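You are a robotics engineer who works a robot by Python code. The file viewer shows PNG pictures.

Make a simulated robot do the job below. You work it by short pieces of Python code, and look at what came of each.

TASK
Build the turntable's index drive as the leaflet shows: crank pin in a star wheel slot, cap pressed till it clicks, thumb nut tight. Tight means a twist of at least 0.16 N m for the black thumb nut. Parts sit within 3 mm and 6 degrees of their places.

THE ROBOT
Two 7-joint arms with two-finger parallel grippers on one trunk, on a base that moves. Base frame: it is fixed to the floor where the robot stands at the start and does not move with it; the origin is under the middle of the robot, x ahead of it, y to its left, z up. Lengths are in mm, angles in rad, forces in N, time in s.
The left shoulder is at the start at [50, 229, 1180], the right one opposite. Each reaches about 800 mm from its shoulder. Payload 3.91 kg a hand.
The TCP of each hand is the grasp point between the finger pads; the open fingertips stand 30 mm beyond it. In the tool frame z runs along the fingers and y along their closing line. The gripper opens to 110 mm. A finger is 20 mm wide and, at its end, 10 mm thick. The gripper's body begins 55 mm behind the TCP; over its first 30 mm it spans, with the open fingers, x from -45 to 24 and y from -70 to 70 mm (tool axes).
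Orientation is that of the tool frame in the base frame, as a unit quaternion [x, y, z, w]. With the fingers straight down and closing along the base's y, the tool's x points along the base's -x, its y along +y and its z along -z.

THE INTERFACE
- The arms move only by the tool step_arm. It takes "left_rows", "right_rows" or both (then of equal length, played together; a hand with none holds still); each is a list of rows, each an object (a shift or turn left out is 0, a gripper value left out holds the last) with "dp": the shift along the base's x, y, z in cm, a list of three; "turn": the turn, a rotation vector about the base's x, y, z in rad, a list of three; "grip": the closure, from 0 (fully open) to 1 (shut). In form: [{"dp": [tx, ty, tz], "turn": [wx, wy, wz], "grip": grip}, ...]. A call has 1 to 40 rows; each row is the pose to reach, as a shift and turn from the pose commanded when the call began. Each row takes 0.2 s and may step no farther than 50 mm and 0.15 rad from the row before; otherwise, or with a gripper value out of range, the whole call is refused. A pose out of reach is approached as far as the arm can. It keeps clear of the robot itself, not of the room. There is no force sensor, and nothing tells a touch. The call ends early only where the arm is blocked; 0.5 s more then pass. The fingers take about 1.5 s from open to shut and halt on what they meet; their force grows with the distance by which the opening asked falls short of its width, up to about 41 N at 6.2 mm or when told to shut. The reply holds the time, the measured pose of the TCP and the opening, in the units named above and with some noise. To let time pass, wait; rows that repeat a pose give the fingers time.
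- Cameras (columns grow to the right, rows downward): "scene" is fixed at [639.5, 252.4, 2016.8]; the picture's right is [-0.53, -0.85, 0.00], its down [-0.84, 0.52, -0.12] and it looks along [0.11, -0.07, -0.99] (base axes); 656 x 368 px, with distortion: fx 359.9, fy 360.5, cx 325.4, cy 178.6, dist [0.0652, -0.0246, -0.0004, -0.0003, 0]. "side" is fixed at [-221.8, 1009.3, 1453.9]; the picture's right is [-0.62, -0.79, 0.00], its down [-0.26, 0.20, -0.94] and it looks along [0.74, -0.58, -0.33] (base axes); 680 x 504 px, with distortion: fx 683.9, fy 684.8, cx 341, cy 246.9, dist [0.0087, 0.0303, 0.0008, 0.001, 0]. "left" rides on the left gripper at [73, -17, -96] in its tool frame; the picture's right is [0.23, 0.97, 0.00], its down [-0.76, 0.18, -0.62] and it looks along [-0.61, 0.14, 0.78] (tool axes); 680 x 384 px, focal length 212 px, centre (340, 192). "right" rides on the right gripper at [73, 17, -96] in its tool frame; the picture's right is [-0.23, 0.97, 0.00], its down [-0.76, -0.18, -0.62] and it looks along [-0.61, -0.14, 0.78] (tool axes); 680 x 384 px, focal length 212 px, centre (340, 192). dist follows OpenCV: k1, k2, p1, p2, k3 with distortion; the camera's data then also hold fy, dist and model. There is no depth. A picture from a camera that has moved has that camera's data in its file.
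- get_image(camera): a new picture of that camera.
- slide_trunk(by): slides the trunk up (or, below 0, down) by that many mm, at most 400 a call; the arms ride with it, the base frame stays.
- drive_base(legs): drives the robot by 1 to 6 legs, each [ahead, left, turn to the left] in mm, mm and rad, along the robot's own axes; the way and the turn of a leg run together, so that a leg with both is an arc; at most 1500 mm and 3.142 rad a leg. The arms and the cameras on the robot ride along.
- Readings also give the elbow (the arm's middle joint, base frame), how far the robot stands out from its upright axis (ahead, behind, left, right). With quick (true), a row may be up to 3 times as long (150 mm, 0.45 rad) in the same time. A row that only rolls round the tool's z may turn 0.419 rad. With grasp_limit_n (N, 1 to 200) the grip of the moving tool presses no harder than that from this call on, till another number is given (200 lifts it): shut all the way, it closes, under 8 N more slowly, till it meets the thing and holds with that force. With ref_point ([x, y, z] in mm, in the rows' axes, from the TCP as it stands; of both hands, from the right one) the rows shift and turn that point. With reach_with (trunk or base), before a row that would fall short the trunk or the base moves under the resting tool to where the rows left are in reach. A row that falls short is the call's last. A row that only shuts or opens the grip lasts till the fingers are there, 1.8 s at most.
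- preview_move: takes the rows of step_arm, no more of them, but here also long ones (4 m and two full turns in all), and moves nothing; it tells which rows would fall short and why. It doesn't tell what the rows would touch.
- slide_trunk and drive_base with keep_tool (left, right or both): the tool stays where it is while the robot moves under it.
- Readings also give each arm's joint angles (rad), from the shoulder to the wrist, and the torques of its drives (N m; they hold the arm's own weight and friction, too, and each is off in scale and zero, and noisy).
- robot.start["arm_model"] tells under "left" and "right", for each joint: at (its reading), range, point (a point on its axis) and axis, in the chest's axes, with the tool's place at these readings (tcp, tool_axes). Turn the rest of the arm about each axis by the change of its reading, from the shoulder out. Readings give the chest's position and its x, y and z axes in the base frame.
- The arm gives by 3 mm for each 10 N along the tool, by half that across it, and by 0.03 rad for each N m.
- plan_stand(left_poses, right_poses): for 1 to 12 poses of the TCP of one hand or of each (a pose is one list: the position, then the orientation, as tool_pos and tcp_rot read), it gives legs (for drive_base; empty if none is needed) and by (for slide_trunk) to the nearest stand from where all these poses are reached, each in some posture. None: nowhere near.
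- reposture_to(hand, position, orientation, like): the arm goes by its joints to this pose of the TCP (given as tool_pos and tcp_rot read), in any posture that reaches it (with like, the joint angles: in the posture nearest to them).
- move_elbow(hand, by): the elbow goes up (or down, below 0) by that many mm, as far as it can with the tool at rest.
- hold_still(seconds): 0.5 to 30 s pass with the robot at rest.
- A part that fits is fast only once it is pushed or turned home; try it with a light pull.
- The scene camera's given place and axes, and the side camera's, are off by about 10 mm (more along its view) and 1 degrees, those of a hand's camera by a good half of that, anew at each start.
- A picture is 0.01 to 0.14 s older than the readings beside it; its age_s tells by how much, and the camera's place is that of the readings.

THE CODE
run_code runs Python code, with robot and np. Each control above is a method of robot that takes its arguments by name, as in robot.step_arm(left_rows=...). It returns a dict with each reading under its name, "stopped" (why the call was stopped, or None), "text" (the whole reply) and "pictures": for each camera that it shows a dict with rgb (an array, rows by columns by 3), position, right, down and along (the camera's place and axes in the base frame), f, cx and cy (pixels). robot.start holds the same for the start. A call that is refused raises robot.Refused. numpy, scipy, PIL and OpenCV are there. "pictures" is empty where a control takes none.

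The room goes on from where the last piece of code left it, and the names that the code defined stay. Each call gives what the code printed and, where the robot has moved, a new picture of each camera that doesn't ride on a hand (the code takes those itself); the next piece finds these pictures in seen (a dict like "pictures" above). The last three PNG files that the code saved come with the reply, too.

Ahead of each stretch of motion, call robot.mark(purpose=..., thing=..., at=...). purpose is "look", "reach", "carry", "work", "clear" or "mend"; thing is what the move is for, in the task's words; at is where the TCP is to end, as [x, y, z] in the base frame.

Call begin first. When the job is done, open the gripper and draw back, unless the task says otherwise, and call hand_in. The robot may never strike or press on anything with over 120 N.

Request:
begin()

```text
The code runs in /workdir/runs/start0.
time: 0.0
left_tool_pos: [345.2, 338.5, 1164.0]
left_tcp_rot: [0.0, 1.0, -0.001, 0.0]
left_opening: 110.0
left_joint angles: [-0.154, 2.065, 0.485, 2.016, 2.142, -1.613, 0.618]
left_joint torques: [3.49, 5.73, 5.43, -3.24, 0.05, -0.06, -0.07]
left_elbow: [91.3, 497.9, 1329.4]
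right_tool_pos: [350.1, -41.1, 1229.9]
right_tcp_rot: [0.0, 1.0, 0.001, 0.0]
right_opening: 110.1
right_joint angles: [1.901, 0.319, -1.152, 1.723, -1.141, 2.011, -1.573]
right_joint torques: [10.45, 0.66, 4.51, -1.62, 0.04, -0.11, 0.02]
right_elbow: [332.9, -308.2, 1285.7]
trunk travel left (down, up): [-400.0, 103.0]
robot x, y, heading: [3.0, 5.7, -0.001]
stands out: [405.0, 295.0, 571.0, 373.0]
chest position: [0.4, 0.2, 1179.7]
chest axes: [[1.0, 0.0, 0.0], [0.0, 1.0, 0.0], [0.0, 0.0, 1.0]]
at 0 s; pictures: scene, side
```

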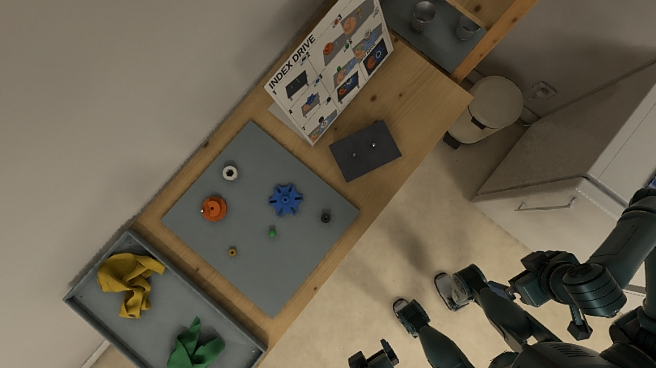

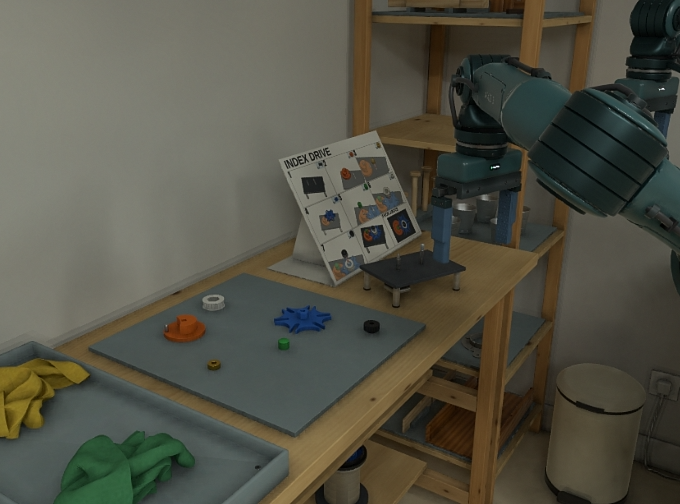

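```python
from PIL import Image
import cv2, json
print(robot.start.keys())
for k,v in robot.start.items():
    if k not in ('pictures','text'): print(k, v)
P={}
for c in ['scene','side','left','right']:
    r=robot.get_image(camera=c)
    p=r['pictures'][c]; P[c]=p
    print(c,{k:v for k,v in p.items() if k!='rgb'})
def up(p,box,s,name):
    im=Image.fromarray(p['rgb']).crop(box); im=im.resize((im.width*s,im.height*s),Image.BICUBIC); im.save(name)
up(P['scene'],(240,0,420,190),5,'a.png')
up(P['side'],(260,120,480,320),5,'b.png')
Image.fromarray(np.vstack([P['left']['rgb'],P['right']['rgb']])).save('c.png')
```

```text
dict_keys(['stopped', 'text', 'time', 'left_tool_pos', 'left_tcp_rot', 'left_opening', 'left_joint angles', 'left_joint torques', 'left_elbow', 'right_tool_pos', 'right_tcp_rot', 'right_opening', 'right_joint angles', 'right_joint torques', 'right_elbow', 'trunk travel left (down, up)', 'robot x, y, heading', 'stands out', 'chest position', 'chest axes', 'pictures', 'arm_model'])
stopped None
time 0.0
left_tool_pos [345.2, 338.5, 1164.0]
left_tcp_rot [0.0, 1.0, -0.001, 0.0]
left_opening 110.0
left_joint angles [-0.154, 2.065, 0.485, 2.016, 2.142, -1.613, 0.618]
left_joint torques [3.49, 5.73, 5.43, -3.24, 0.05, -0.06, -0.07]
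left_elbow [91.3, 497.9, 1329.4]
right_tool_pos [350.1, -41.1, 1229.9]
right_tcp_rot [0.0, 1.0, 0.001, 0.0]
right_opening 110.1
right_joint angles [1.901, 0.319, -1.152, 1.723, -1.141, 2.011, -1.573]
right_joint torques [10.45, 0.66, 4.51, -1.62, 0.04, -0.11, 0.02]
right_elbow [332.9, -308.2, 1285.7]
trunk travel left (down, up) [-400.0, 103.0]
robot x, y, heading [3.0, 5.7, -0.001]
stands out [405.0, 295.0, 571.0, 373.0]
chest position [0.4, 0.2, 1179.7]
chest axes [[1.0, 0.0, 0.0], [0.0, 1.0, 0.0], [0.0, 0.0, 1.0]]
arm_model {'left': {'at': [-0.15446, 2.06542, 0.48485, 2.01498, 2.14065, -1.61234, 0.61715], 'range': [[-1.15192, 2.96706], [-0.40143, 2.56563], [-2.56563, 2.56563], [0.03491, 2.51327], [-2.86234, 2.86234], [-2.00713, 2.00713], [-3.00197, 3.00197]], 'point': [[50.0, 164.6, 0.0], [50.0, 229.0, 0.0], [56.8, 310.9, 43.6], [91.4, 497.4, 150.8], [179.0, 455.9, 165.5], [345.2, 338.0, 174.0], [345.3, 338.0, 119.0]], 'axis': [[0.0, -1.0, 0.0], [0.9881, 0.0, -0.1538], [-0.073, -0.8802, -0.469], [0.3407, 0.4199, -0.8412], [-0.815, 0.578, -0.0415], [-0.5785, -0.8157, -0.0001], [-0.0001, -0.0001, 1.0]], 'slides': [False, False, False, False, False, False, False], 'tcp': [345.3, 338.0, -16.0], 'tool_axes': [[-1.0, -0.0002, -0.0001], [-0.0002, 1.0, 0.0001], [0.0001, 0.0001, -1.0]]}, 'right': {'at': [1.90101, 0.31957, -1.15192, 1.72247, -1.14145, 2.00992, -1.57254], 'range': [[-1.15192, 2.96706], [-0.40143, 2.56563], [-2.56563, 2.56563], [0.03491, 2.51327], [-2.86234, 2.86234], [-2.00713, 2.00713], [-3.00197, 3.00197]], 'point': [[50.0, -164.6, 0.0], [50.0, -229.0, 0.0], [133.5, -258.2, 28.6], [331.2, -309.1, 105.0], [349.6, -225.8, 153.4], [350.0, -41.2, 240.3], [350.0, -41.2, 185.3]], 'axis': [[0.0, -1.0, 0.0], [0.3243, 0.0, -0.946], [0.898, -0.3142, 0.3079], [-0.4172, -0.3862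, 0.8227], [0.0022, 0.9048, 0.4259], [-1.0, 0.0024, 0.0001], [-0.0001, 0.0007, -1.0]], 'slides': [False, False, False, False, False, False, False], 'tcp': [350.0, -41.1, 50.3], 'tool_axes': [[-1.0, 0.0006, 0.0001], [0.0006, 1.0, 0.0007], [-0.0001, 0.0007, -1.0]]}}
scene {'position': array([ 639.5,  252.4, 2016.8]), 'right': array([-0.5275, -0.8496,  0.    ]), 'down': array([-0.843 ,  0.5234, -0.1243]), 'along': array([ 0.1056, -0.0656, -0.9922]), 'f': 359.9, 'cx': 325.4, 'cy': 178.6, 'fy': 360.5, 'dist': array([ 0.0652, -0.0246, -0.0004, -0.0003,  0.    ]), 'model': 'radial', 'age_s': 0.032}
side {'position': array([-221.8, 1009.3, 1453.9]), 'right': array([-0.6157, -0.788 ,  0.    ]), 'down': array([-0.262 ,  0.2047, -0.9431]), 'along': array([ 0.7431, -0.5807, -0.3325]), 'f': 683.9, 'cx': 341.0, 'cy': 246.9, 'fy': 684.8, 'dist': array([0.0087, 0.0303, 0.0008, 0.001 , 0.    ]), 'model': 'radial', 'age_s': 0.026}
left {'position': array([ 271.3,  320.8, 1259. ]), 'right': array([-2.267e-01,  9.740e-01, -1.000e-04]), 'down': array([0.7613, 0.1774, 0.6237]), 'along': array([ 0.6075,  0.1413, -0.7817]), 'f': 212.4, 'cx': 340.0, 'cy': 192.0, 'age_s': 0.034}
right {'position': array([ 276.5,  -24.8, 1326. ]), 'right': array([2.260e-01, 9.741e-01, 4.000e-04]), 'down': array([ 0.7621, -0.177 ,  0.6228]), 'along': array([ 0.6067, -0.1405, -0.7823]), 'f': 212.4, 'cx': 340.0, 'cy': 192.0, 'age_s': 0.039}
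at 0 s; pictures: a.png, b.png, c.png
```

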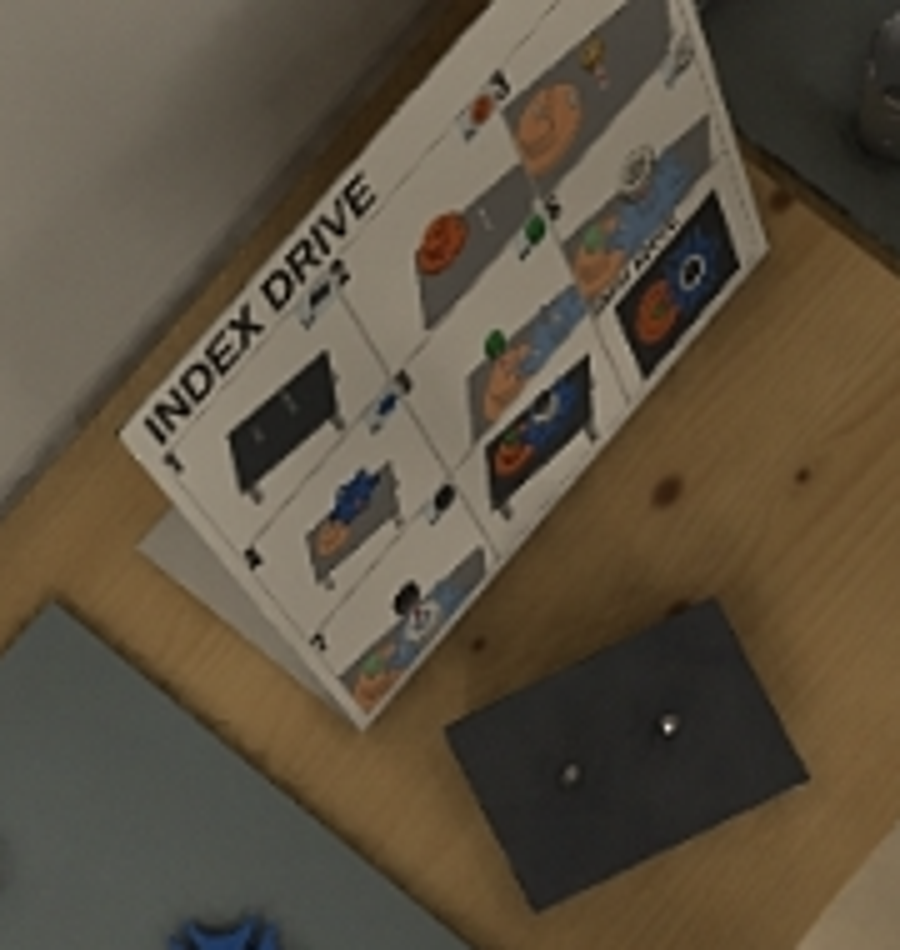

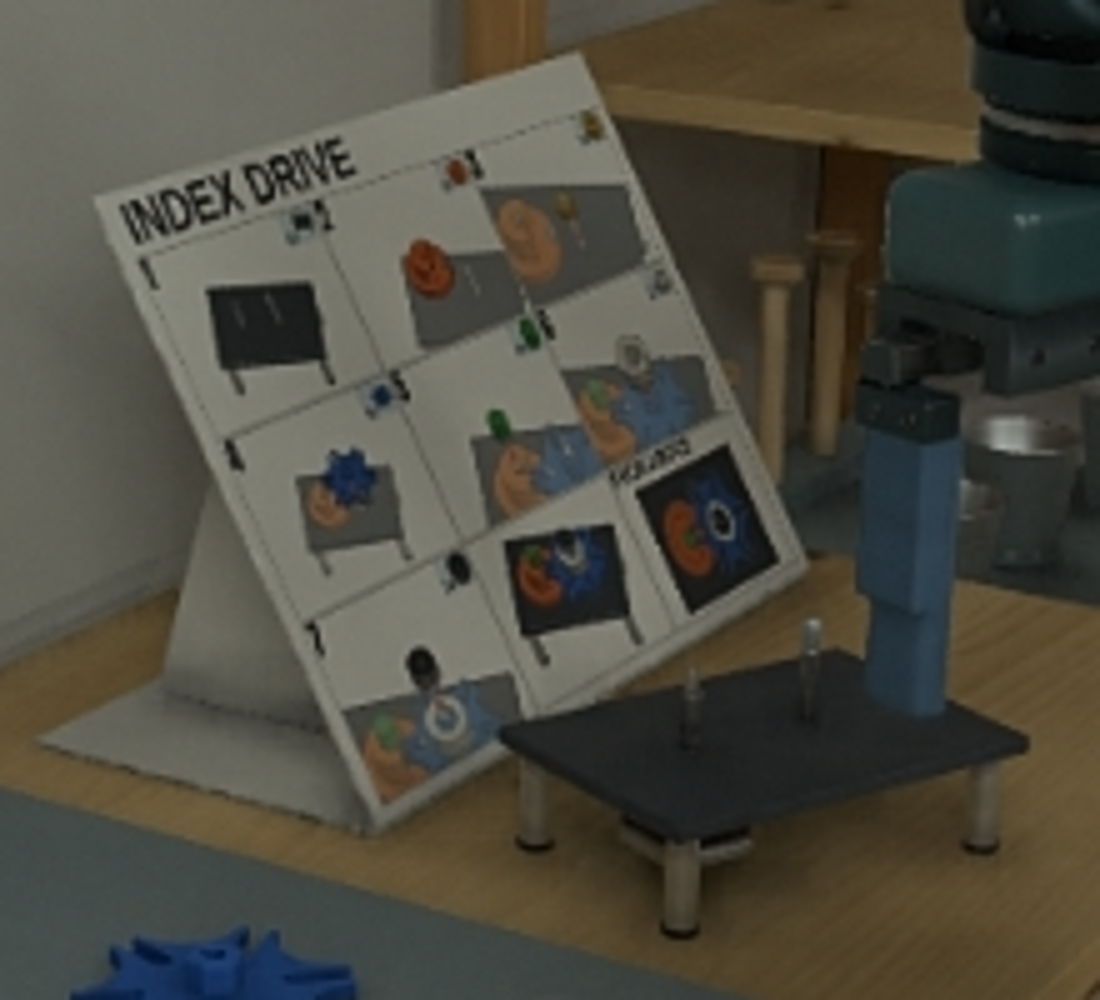

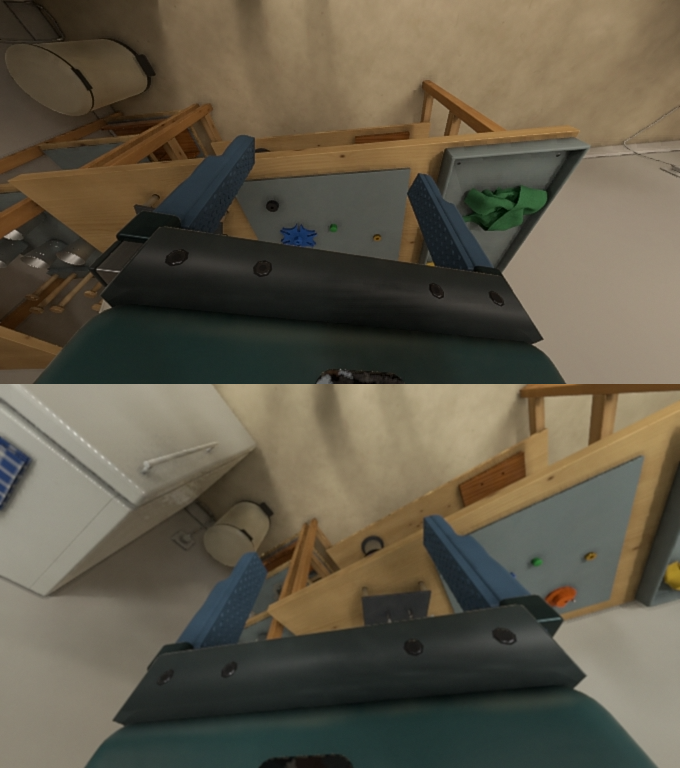

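```python
def avg(c,n=8):
    a=[]
    for i in range(n):
        p=robot.get_image(camera=c)['pictures'][c]; a.append(p['rgb'].astype(float))
    p=dict(p); p['rgb']=np.clip(np.mean(a,0),0,255).round().astype(np.uint8); p['flt']=np.mean(a,0); return p
S0=avg('scene',12); D0=avg('side',12)
def Kof(p): return np.array([[p['f'],0,p['cx']],[0,p.get('fy',p['f']),p['cy']],[0,0,1.]])
def Rof(p): return np.array([p['right'],p['down'],p['along']],float)
def ray(p,u,v):
    d=p.get('dist',np.zeros(5))
    x=cv2.undistortPoints(np.array([[[u,v]]],float),Kof(p),np.array(d,float))[0,0]
    r=Rof(p).T@np.array([x[0],x[1],1.]); return np.array(p['position'],float), r/np.linalg.norm(r)
def proj(p,X):
    X=np.atleast_2d(np.array(X,float)); c=(X-p['position'])@Rof(p).T
    d=np.array(p.get('dist',np.zeros(5)),float)
    uv,_=cv2.projectPoints(c,np.zeros(3),np.zeros(3),Kof(p),d); return uv[:,0]
def tri(*obs):
    A=np.zeros((3,3));b=np.zeros(3)
    rs=[ray(p,*uv) for p,uv in obs]
    for o,r in rs:
        M=np.eye(3)-np.outer(r,r);A+=M;b+=M@o
    X=np.linalg.solve(A,b)
    return X,[float(np.linalg.norm(np.cross(X-o,r))) for o,r in rs]
def onz(p,u,v,z):
    o,r=ray(p,u,v); return o+r*(z-o[2])/r[2]
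def rect(p,quad,W,H):
    M=cv2.getPerspectiveTransform(np.float32(quad),np.float32([[0,0],[W,0],[W,H],[0,H]]))
    im=cv2.warpPerspective(p['flt'].astype(np.float32),M,(W,H),flags=cv2.INTER_LANCZOS4)
    return np.clip(im*1.7,0,255).astype(np.uint8)
q=[(260+95/5-.5,120+197/5-.5),(260+580/5-.5,120+50/5-.5),(260+808/5-.5,120+568/5-.5),(260+372/5-.5,120+830/5-.5)]
Image.fromarray(rect(D0,q,1200,1100)).save('a.png')
def up(p,box,s,name,g=1.5):
    src=p['flt'] if 'flt' in p else p['rgb'].astype(float)
    a=src[box[1]:box[3],box[0]:box[2]].astype(np.float32)
    a=cv2.resize(a,None,fx=s,fy=s,interpolation=cv2.INTER_CUBIC)
    Image.fromarray(np.clip(a*g,0,255).astype(np.uint8)).save(name)
up(S0,(180,140,350,270),7,'b.png')
up(D0,(150,270,400,390),5,'c.png')
```

```text
at 0 s; pictures: a.png, b.png, c.png
```

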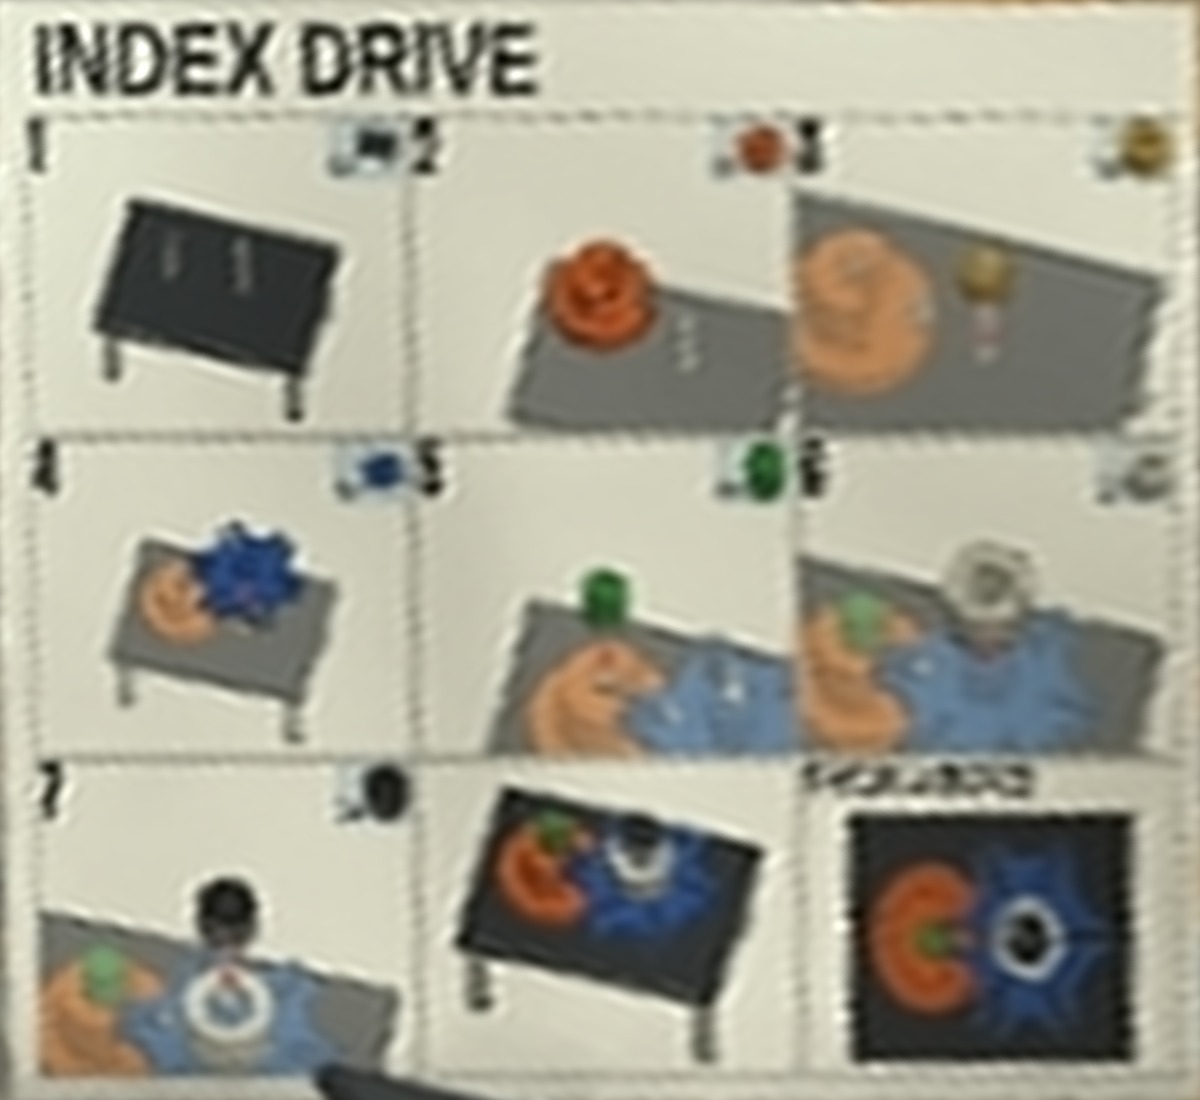

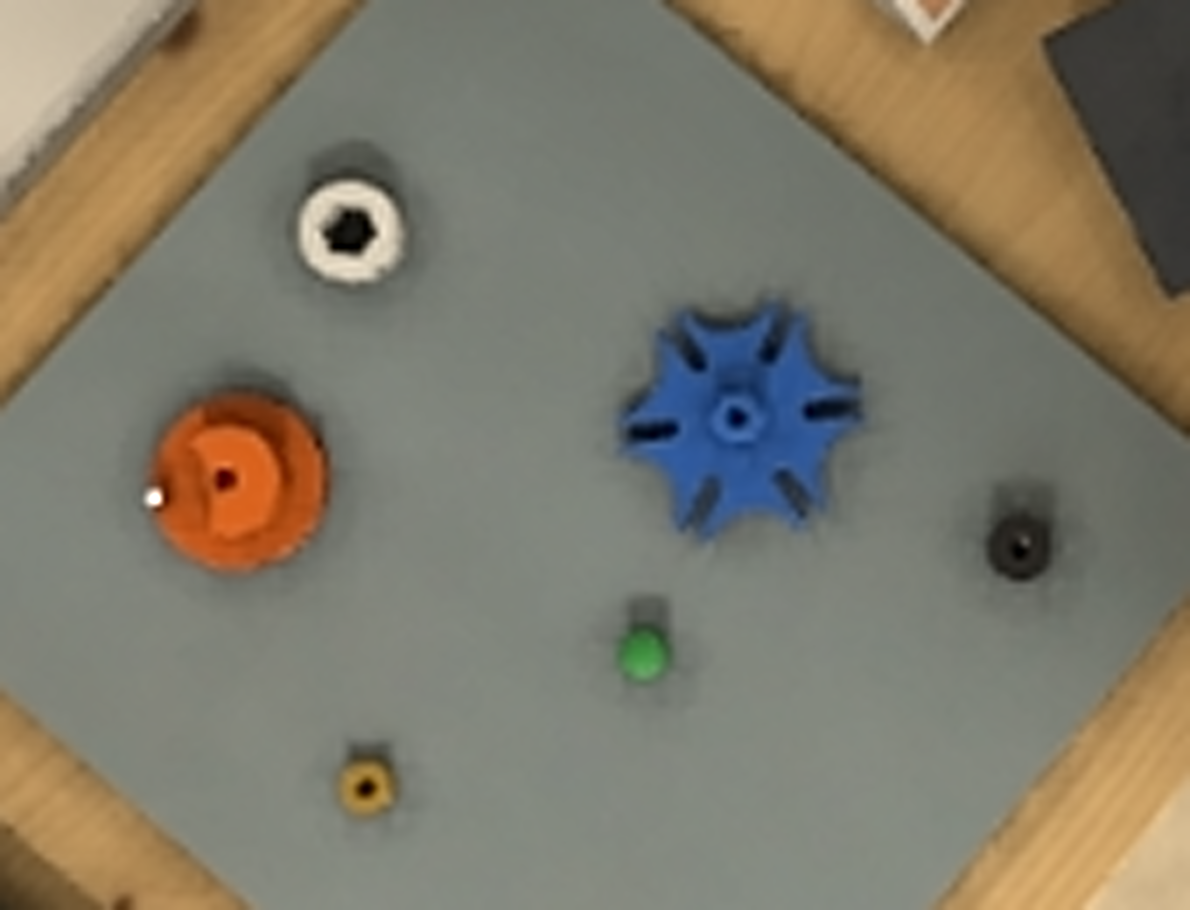

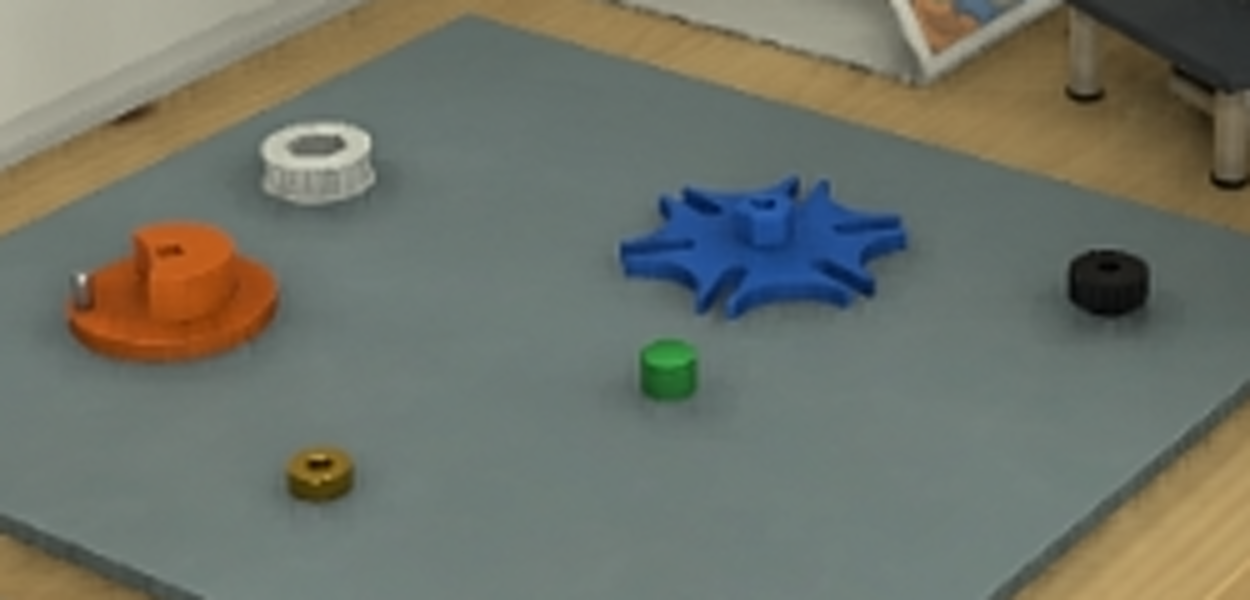

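```python
def sc(x,y): return (180+(x+.5)/7-.5,140+(y+.5)/7-.5)
def sd(x,y): return (150+(x+.5)/5-.5,270+(y+.5)/5-.5)
pts={'white':(sc(350,231),sd(317,144)),'crankhole':(sc(225,479),sd(170,250)),'pin':(sc(153,497),sd(81,276)),'brass':(sc(366,788),sd(320,464)),'green':(sc(643,655),sd(668,353)),'star':(sc(736,417),sd(764,204)),'nut':(sc(1020,547),sd(1108,267))}
for k,(a,b) in pts.items():
    X,e=tri((S0,a),(D0,b)); print(k,X.round(1),np.round(e,1))
up(S0,(320,110,410,190),12,'a.png',2.0)
up(D0,(350,225,475,315),10,'b.png',2.0)
```

```text
white [936.3 427.3 894.5] [4.7 4.7]
crankhole [866.9 526.  902.5] [3.4 3.4]
pin [877.4 557.4 897.3] [3.1 3.1]
brass [720.  544.1 883.6] [2.7 2.7]
green [705.4 411.7 889.4] [3.4 3.4]
star [772.8 322.5 898.1] [3.4 3.4]
nut [657.9 245.5 892.4] [3.5 3.5]
at 0 s; pictures: a.png, b.png
```

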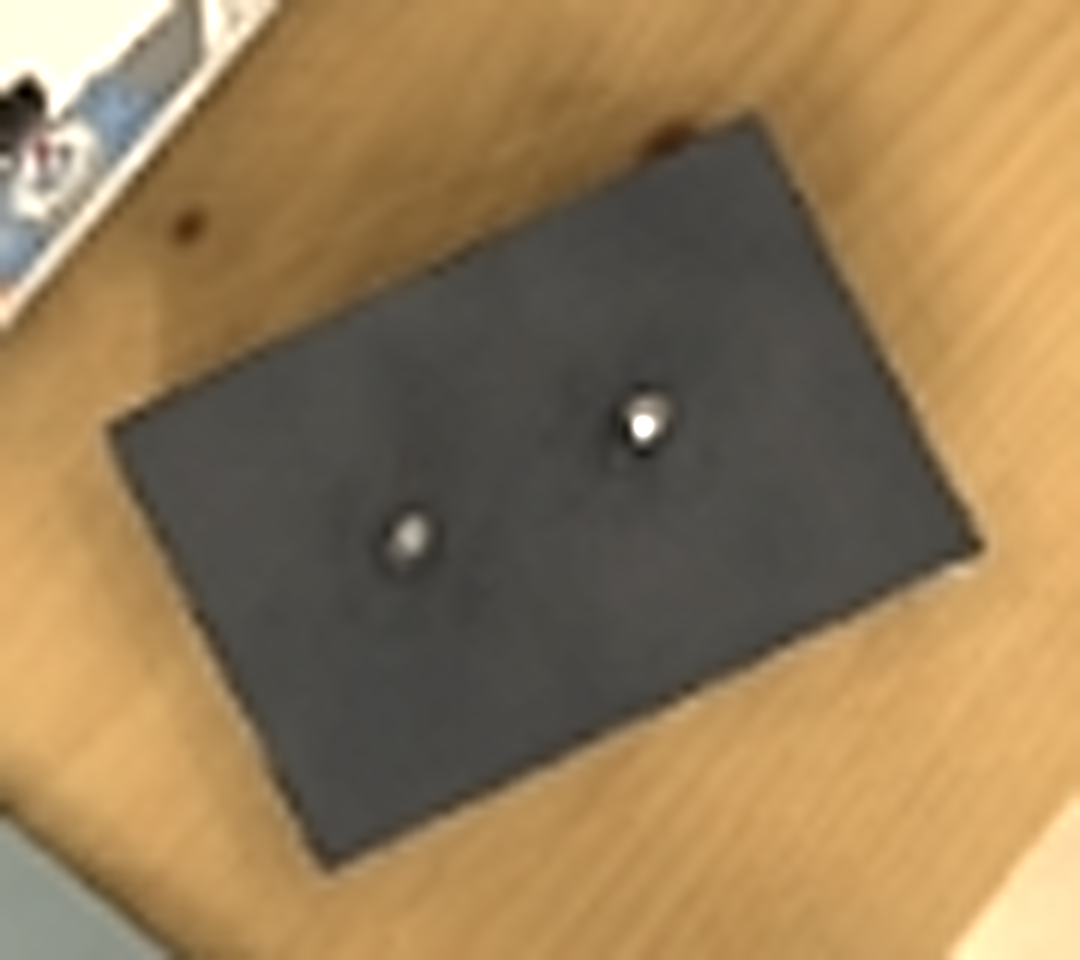

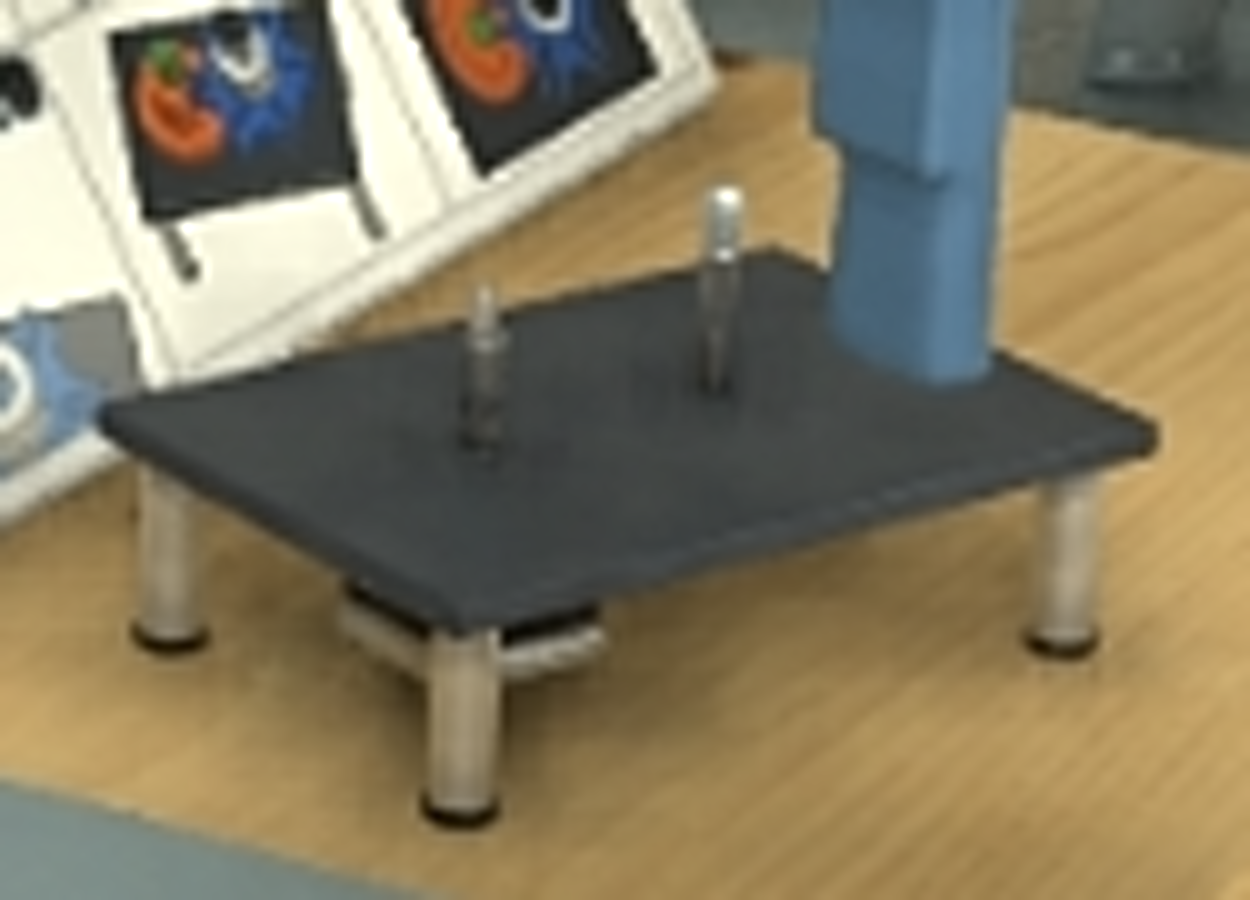

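```python
def sc(x,y): return (320+(x+.5)/12-.5,110+(y+.5)/12-.5)
def sd(x,y): return (350+(x+.5)/10-.5,225+(y+.5)/10-.5)
pts={'shaft':(sc(408,538),sd(487,290)),'post':(sc(643,425),sd(726,192)),'c1':(sc(108,430),sd(98,410)),'c2':(sc(328,872),sd(460,605)),'c3':(sc(985,548),sd(1158,422)),'c4':(sc(757,110),sd(772,246))}
T={}
for k,(a,b) in pts.items():
    X,e=tri((S0,a),(D0,b)); print(k,X.round(1),np.round(e,1)); T[k]=X
# mat and table
for k,a,b in [('mat far right',(250.5,120.5),(243.5,272.5)),('mat near right',(360,211),(426,323)),('mat near left',(273,318),(296,432)),('mat far left',(161,219),(89,346)),('table near right',(473,97),(538,255)),('leaf BL',(312.5,146),(334.4,286)),('leaf BR',(394,49),(421.5,233.5)),('leaf TL',(263.5,86.5),(279,159.4))]:
    X,e=tri((S0,a),(D0,b)); print(k,X.round(1),np.round(e,1))
print(np.linalg.norm(T['shaft']-T['post']), np.linalg.norm(T['c1']-T['c2']),np.linalg.norm(T['c3']-T['c2']))
Image.fromarray(np.clip(cv2.resize(S0['flt'],None,fx=2,fy=2,interpolation=cv2.INTER_CUBIC)*1.5,0,255).astype(np.uint8)).save('a.png')
Image.fromarray(np.clip(cv2.resize(D0['flt'],None,fx=2,fy=2,interpolation=cv2.INTER_CUBIC)*1.5,0,255).astype(np.uint8)).save('b.png')
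```

```text
shaft [771.6  75.4 960.4] [3.3 3.3]
post [763.7  13.2 971.3] [3.5 3.5]
c1 [842.1 121.  922.5] [5.1 5.1]
c2 [714.5 132.9 922. ] [3.9 3.9]
c3 [696.6 -54.4 923. ] [4.3 4.3]
c4 [824.6 -66.2 924.6] [5.3 5.3]
mat far right [1052.3  288.   880.6] [5.8 5.8]
mat near right [618.1 140.9 876.7] [3.2 3.2]
mat near left [485.  537.5 870.7] [1.9 1.9]
mat far left [926.1 683.4 873.7] [4.6 4.6]
table near right [ 738.6 -371.7  867. ] [4.8 4.8]
leaf BL [877.4 161.  873. ] [6.1 6.1]
leaf BR [1011.3 -236.8  879.3] [7.1 7.1]
leaf TL [1017.7  207.  1136.8] [4.3 4.3]
63.650117573045655 128.18605798176148 188.1248575612264
at 0 s; pictures: a.png, b.png
```

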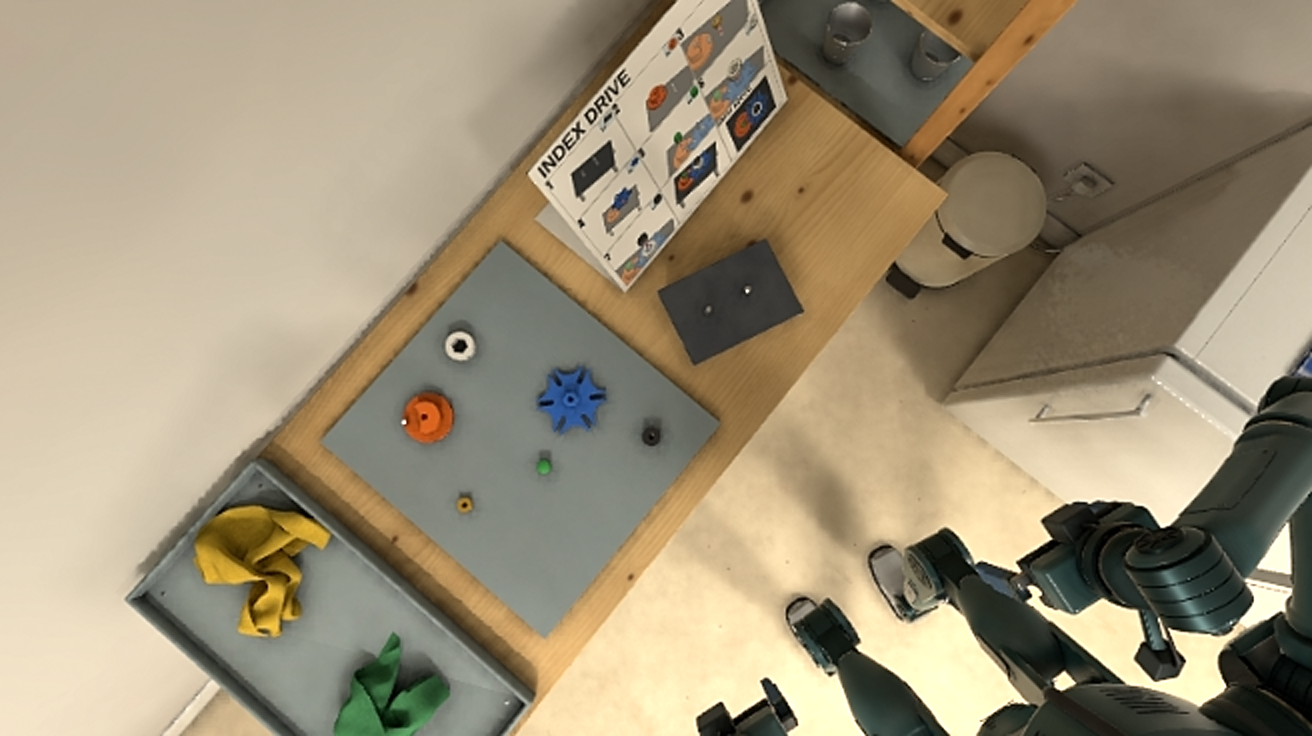

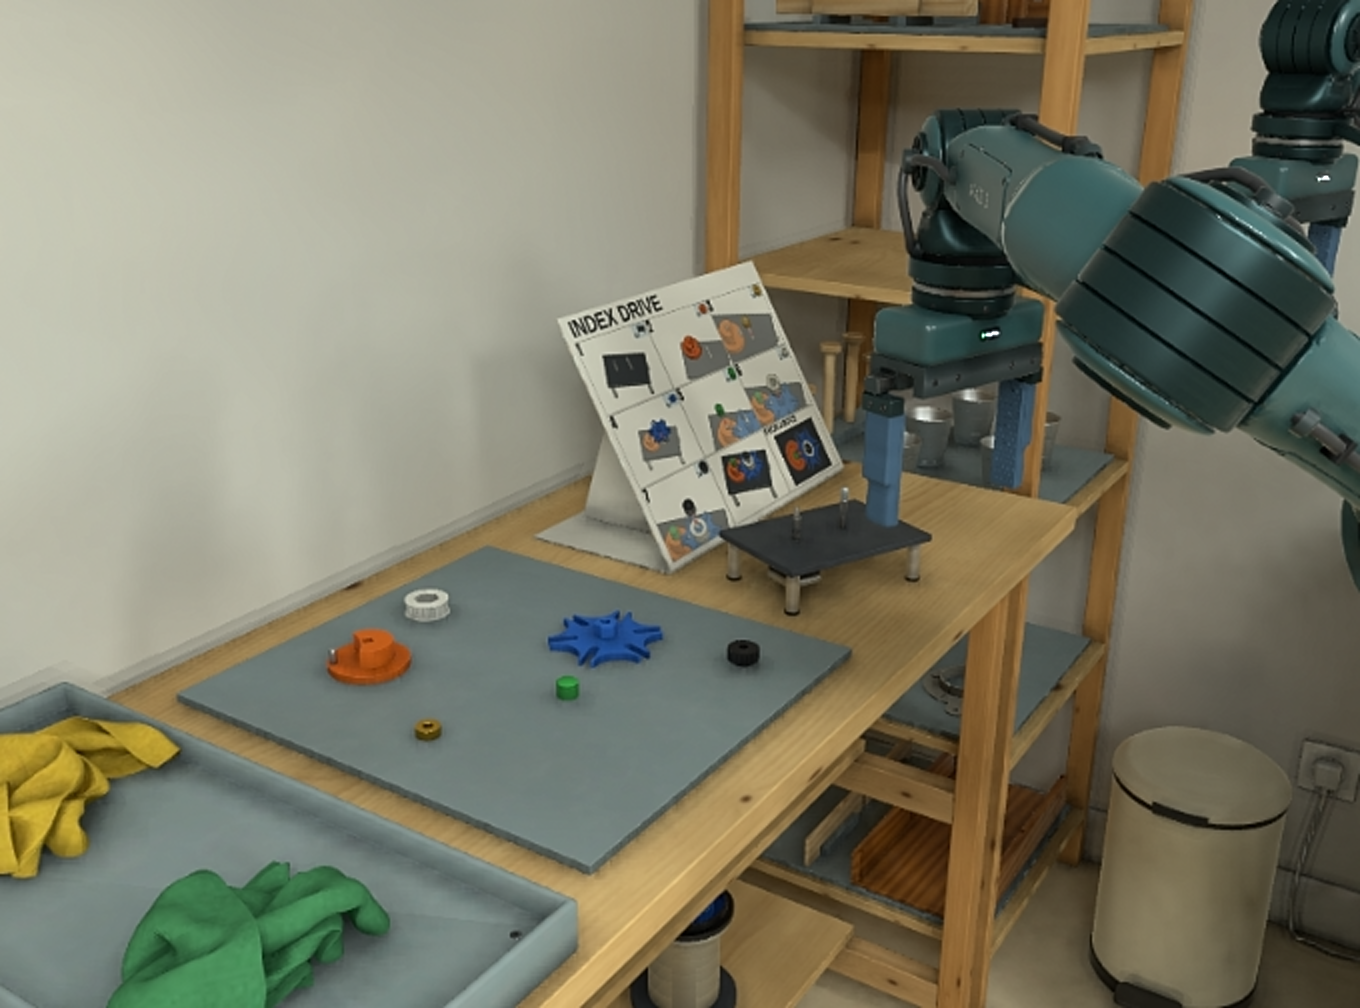

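```python
from scipy.spatial.transform import Rotation as Rot
R0=np.diag([-1.,1,-1])
def Rz(a): return Rot.from_rotvec([0,0,a]).as_matrix()
def Qd(yaw): return Rot.from_matrix(Rz(yaw)@R0).as_quat().tolist()
for uv in [(434,276),(393,303),(450,305),(412,335)]:
    print(onz(S0,*uv,30).round(0))
for uv in [(473,97),(400,190),(300,310),(270,348)]:
    X=onz(S0,*uv,868); print('edge',X.round(0), X[0]*.948+X[1]*.318)
d=np.radians
poses=[[867,526,905]+Qd(d(71.5)),[771,75,1010]+Qd(d(-97)),[720,544,905]+Qd(0.3),[764,13,1010]+Qd(0),[936,427,905]+Qd(0.3),[658,245,905]+Qd(0.3),[773,322,905]+Qd(0.3)]
r=robot.plan_stand(left_poses=poses); print(r['text'])
r=robot.plan_stand(left_poses=poses,right_poses=[[740,-50,940]+Qd(0)]); print(r['text'])
```

```text
[101. -95.  30.]
[100. 166.  30.]
[-64. -83.  30.]
[-84. 170.  30.]
edge [ 735. -375.  868.] 577.6981734849256
edge [605.  -7. 868.] 571.2264088387496
edge [460. 455. 868.] 580.5547378365914
edge [415. 587. 868.] 580.1684244117594
legs: [[300.0, 150.0, 0.0], [0.0, 0.0, -0.524]]
by: 0.0
legs: [[375.0, 75.0, 0.0], [0.0, 0.0, -0.262]]
by: 100.0
at 0 s; pictures: scene, side
```

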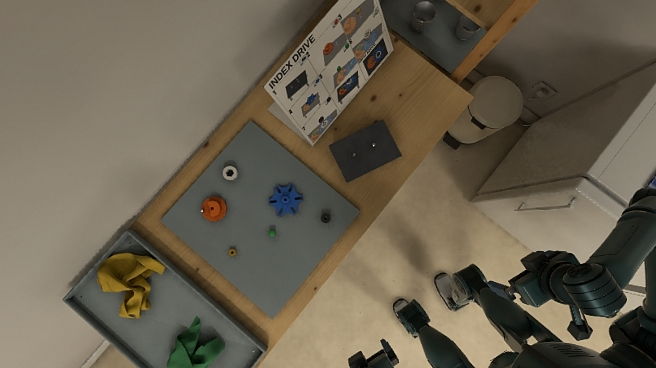

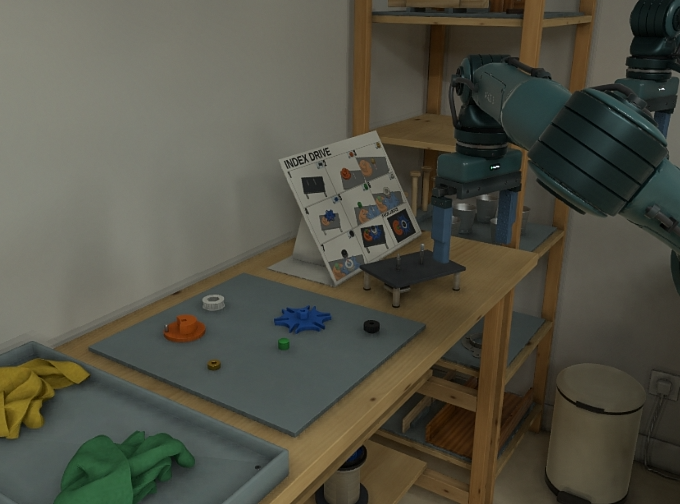

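```python
r=robot.get_image(camera='left'); print(r['text'])
IM={}   # picture store
def snap(c,name,n=4):
    a=[];ps=[];rs=[]
    for i in range(n):
        r=robot.get_image(camera=c); p=r['pictures'][c]; a.append(p['rgb'].astype(np.float32)); ps.append(p); rs.append(r)
    q=dict(p); q['flt']=np.mean(a,0); q['rgb']=q['flt'].round().astype(np.uint8); q['cam']=c
    for k in ('position','right','down','along'): q[k]=np.mean([x[k] for x in ps],0)
    q['pos_sd']=np.std([x['position'] for x in ps],0)
    q['reads']=[{k:v for k,v in x.items() if k not in('pictures','text')} for x in rs]
    IM[name]=q; return q
L0=snap('left','L0'); Rr0=snap('right','R0'); print(L0['pos_sd'],L0['reads'][0])
robot.mark(purpose='reach',thing='crank',at=[705,413,1164])
r=robot.drive_base(legs=[[360,75,0]]); print(r['text'])
L1=snap('left','L1'); R1=snap('right','R1')
up(L1,(0,0,680,384),2,'a.png',1.3); up(R1,(0,0,680,384),2,'b.png',1.3)
```

```text
taken
[0. 0. 0.] {'stopped': None, 'taken': ''}
time: 2.7
left_tool_pos: [709.1, 410.0, 1164.2]
left_tcp_rot: [0.001, 1.0, -0.001, 0.0]
left_opening: 110.0
left_joint angles: [-0.154, 2.065, 0.485, 2.016, 2.14, -1.613, 0.618]
left_joint torques: [3.61, 5.26, 5.32, -3.33, 0.02, -0.05, -0.1]
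left_elbow: [450.2, 571.0, 1329.1]
right_tool_pos: [712.7, 31.0, 1230.6]
right_tcp_rot: [0.001, 1.0, 0.001, 0.0]
right_opening: 110.1
right_joint angles: [1.901, 0.319, -1.152, 1.723, -1.141, 2.011, -1.573]
right_joint torques: [10.35, 1.18, 4.58, -1.77, 0.06, -0.12, -0.02]
right_elbow: [694.8, -237.9, 1285.0]
trunk travel left (down, up): [-400.0, 103.0]
robot x, y, heading: [359.3, 69.9, -0.001]
stands out: [405.0, 295.0, 571.0, 373.0]
chest position: [362.9, 72.4, 1180.2]
chest axes: [[1.0, -0.0014, -0.0003], [0.0014, 1.0, 0.0001], [0.0003, -0.0001, 1.0]]
at 3 s; pictures: scene, side, a.png, b.png
```

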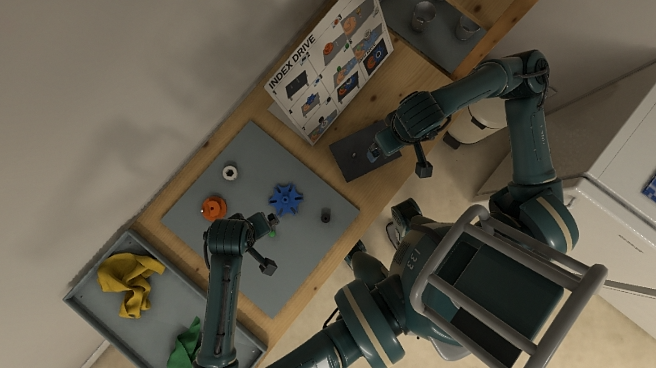

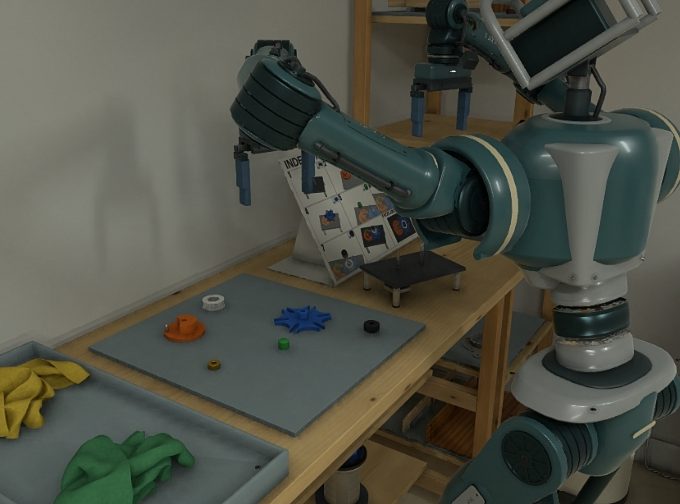

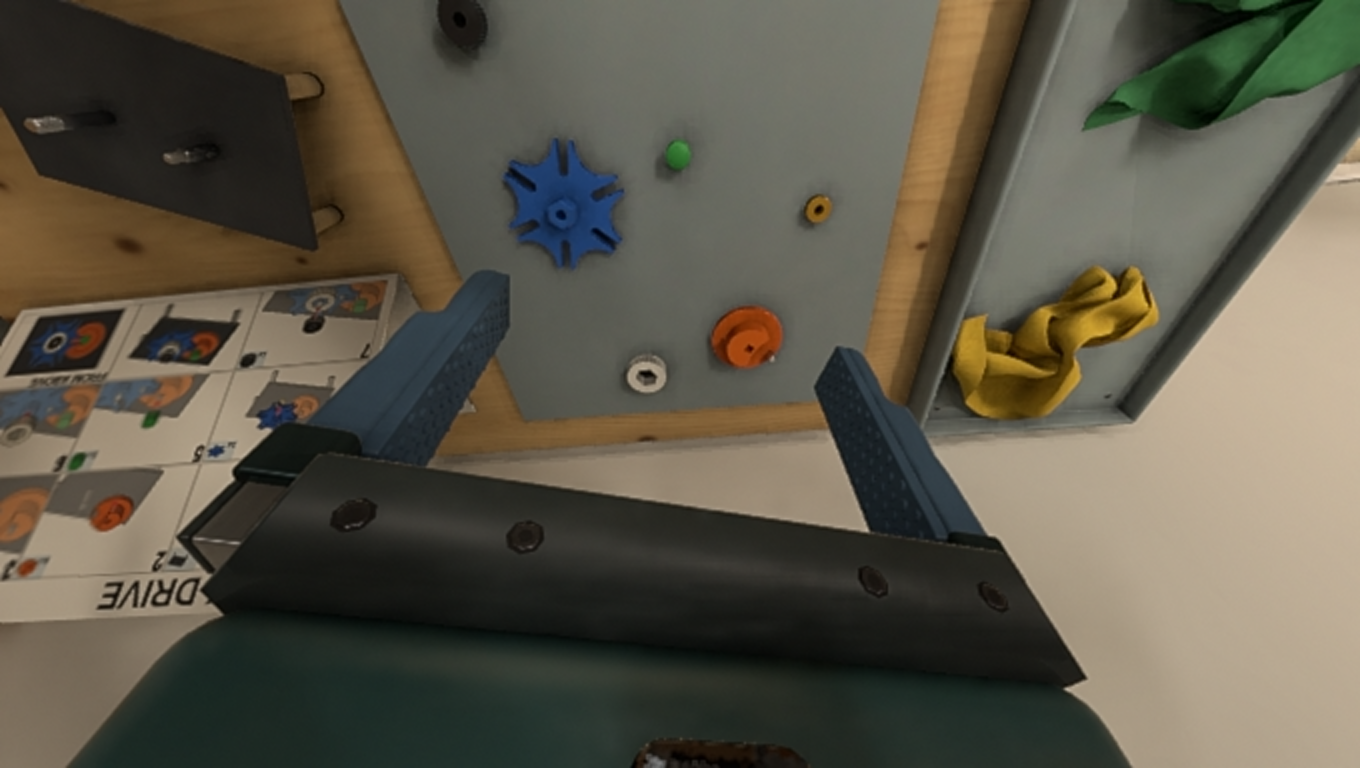

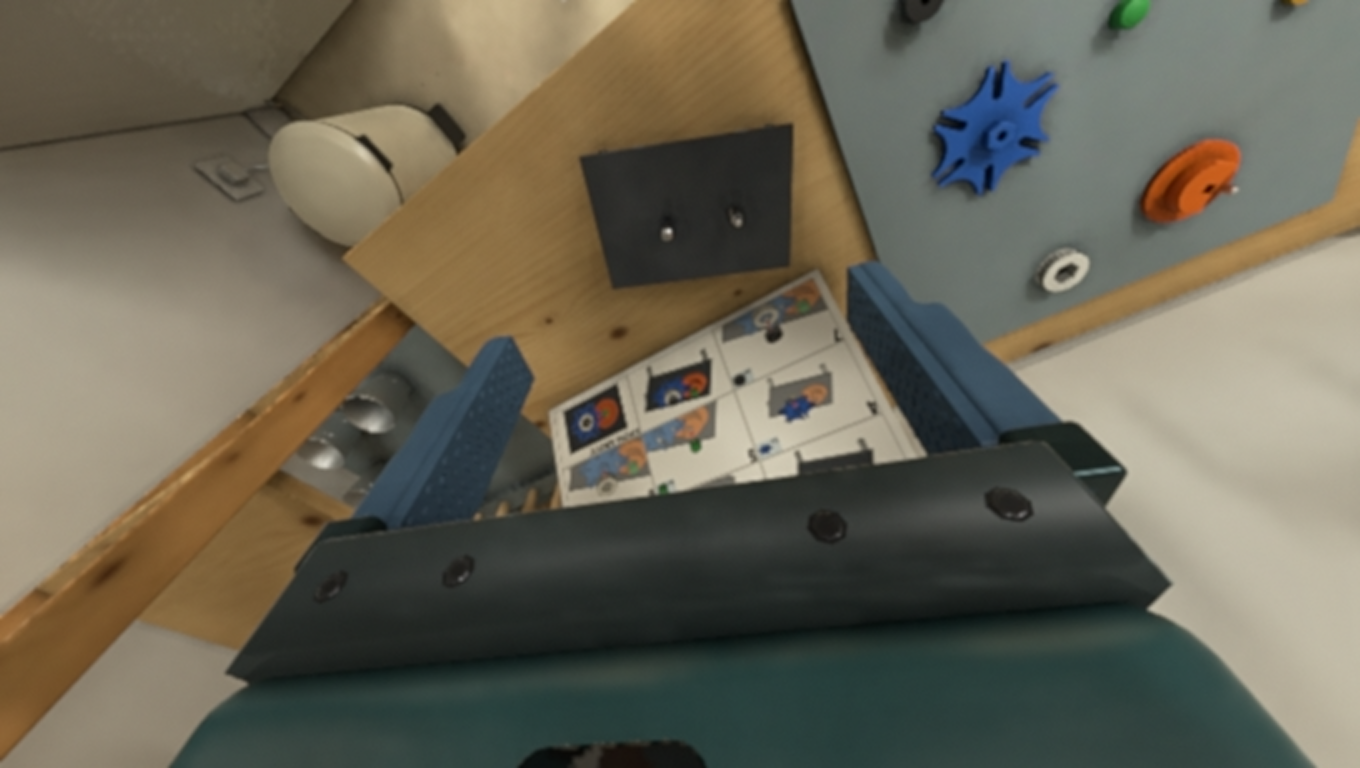

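```python
L1=snap('left','L1',10); R1=snap('right','R1',10)
print(L1['position'],L1['pos_sd'],R1['position'])
def crop(p,box,s,g=1.5,gam=1.0):
    src=p['flt'] if 'flt' in p else p['rgb'].astype(np.float32)
    a=src[box[1]:box[3],box[0]:box[2]].astype(np.float32)
    a=cv2.resize(a,None,fx=s,fy=s,interpolation=cv2.INTER_CUBIC)
    a=255*np.clip(a*g/255,0,1)**gam
    return a.astype(np.uint8)
def save(a,n): Image.fromarray(a).save(n)
save(crop(L1,(0,45,120,95),11,1.6,0.7),'a.png')
save(crop(L1,(240,55,430,205),7,1.5,0.9),'b.png')
save(np.rot90(crop(L1,(0,130,210,310),6,1.5),2),'c.png')
```

```text
[ 635.1  392.7 1259.6] [1.13686838e-13 5.68434189e-14 2.27373675e-13] [ 640.5   47.4 1324.4]
at 3 s; pictures: a.png, b.png, c.png
```

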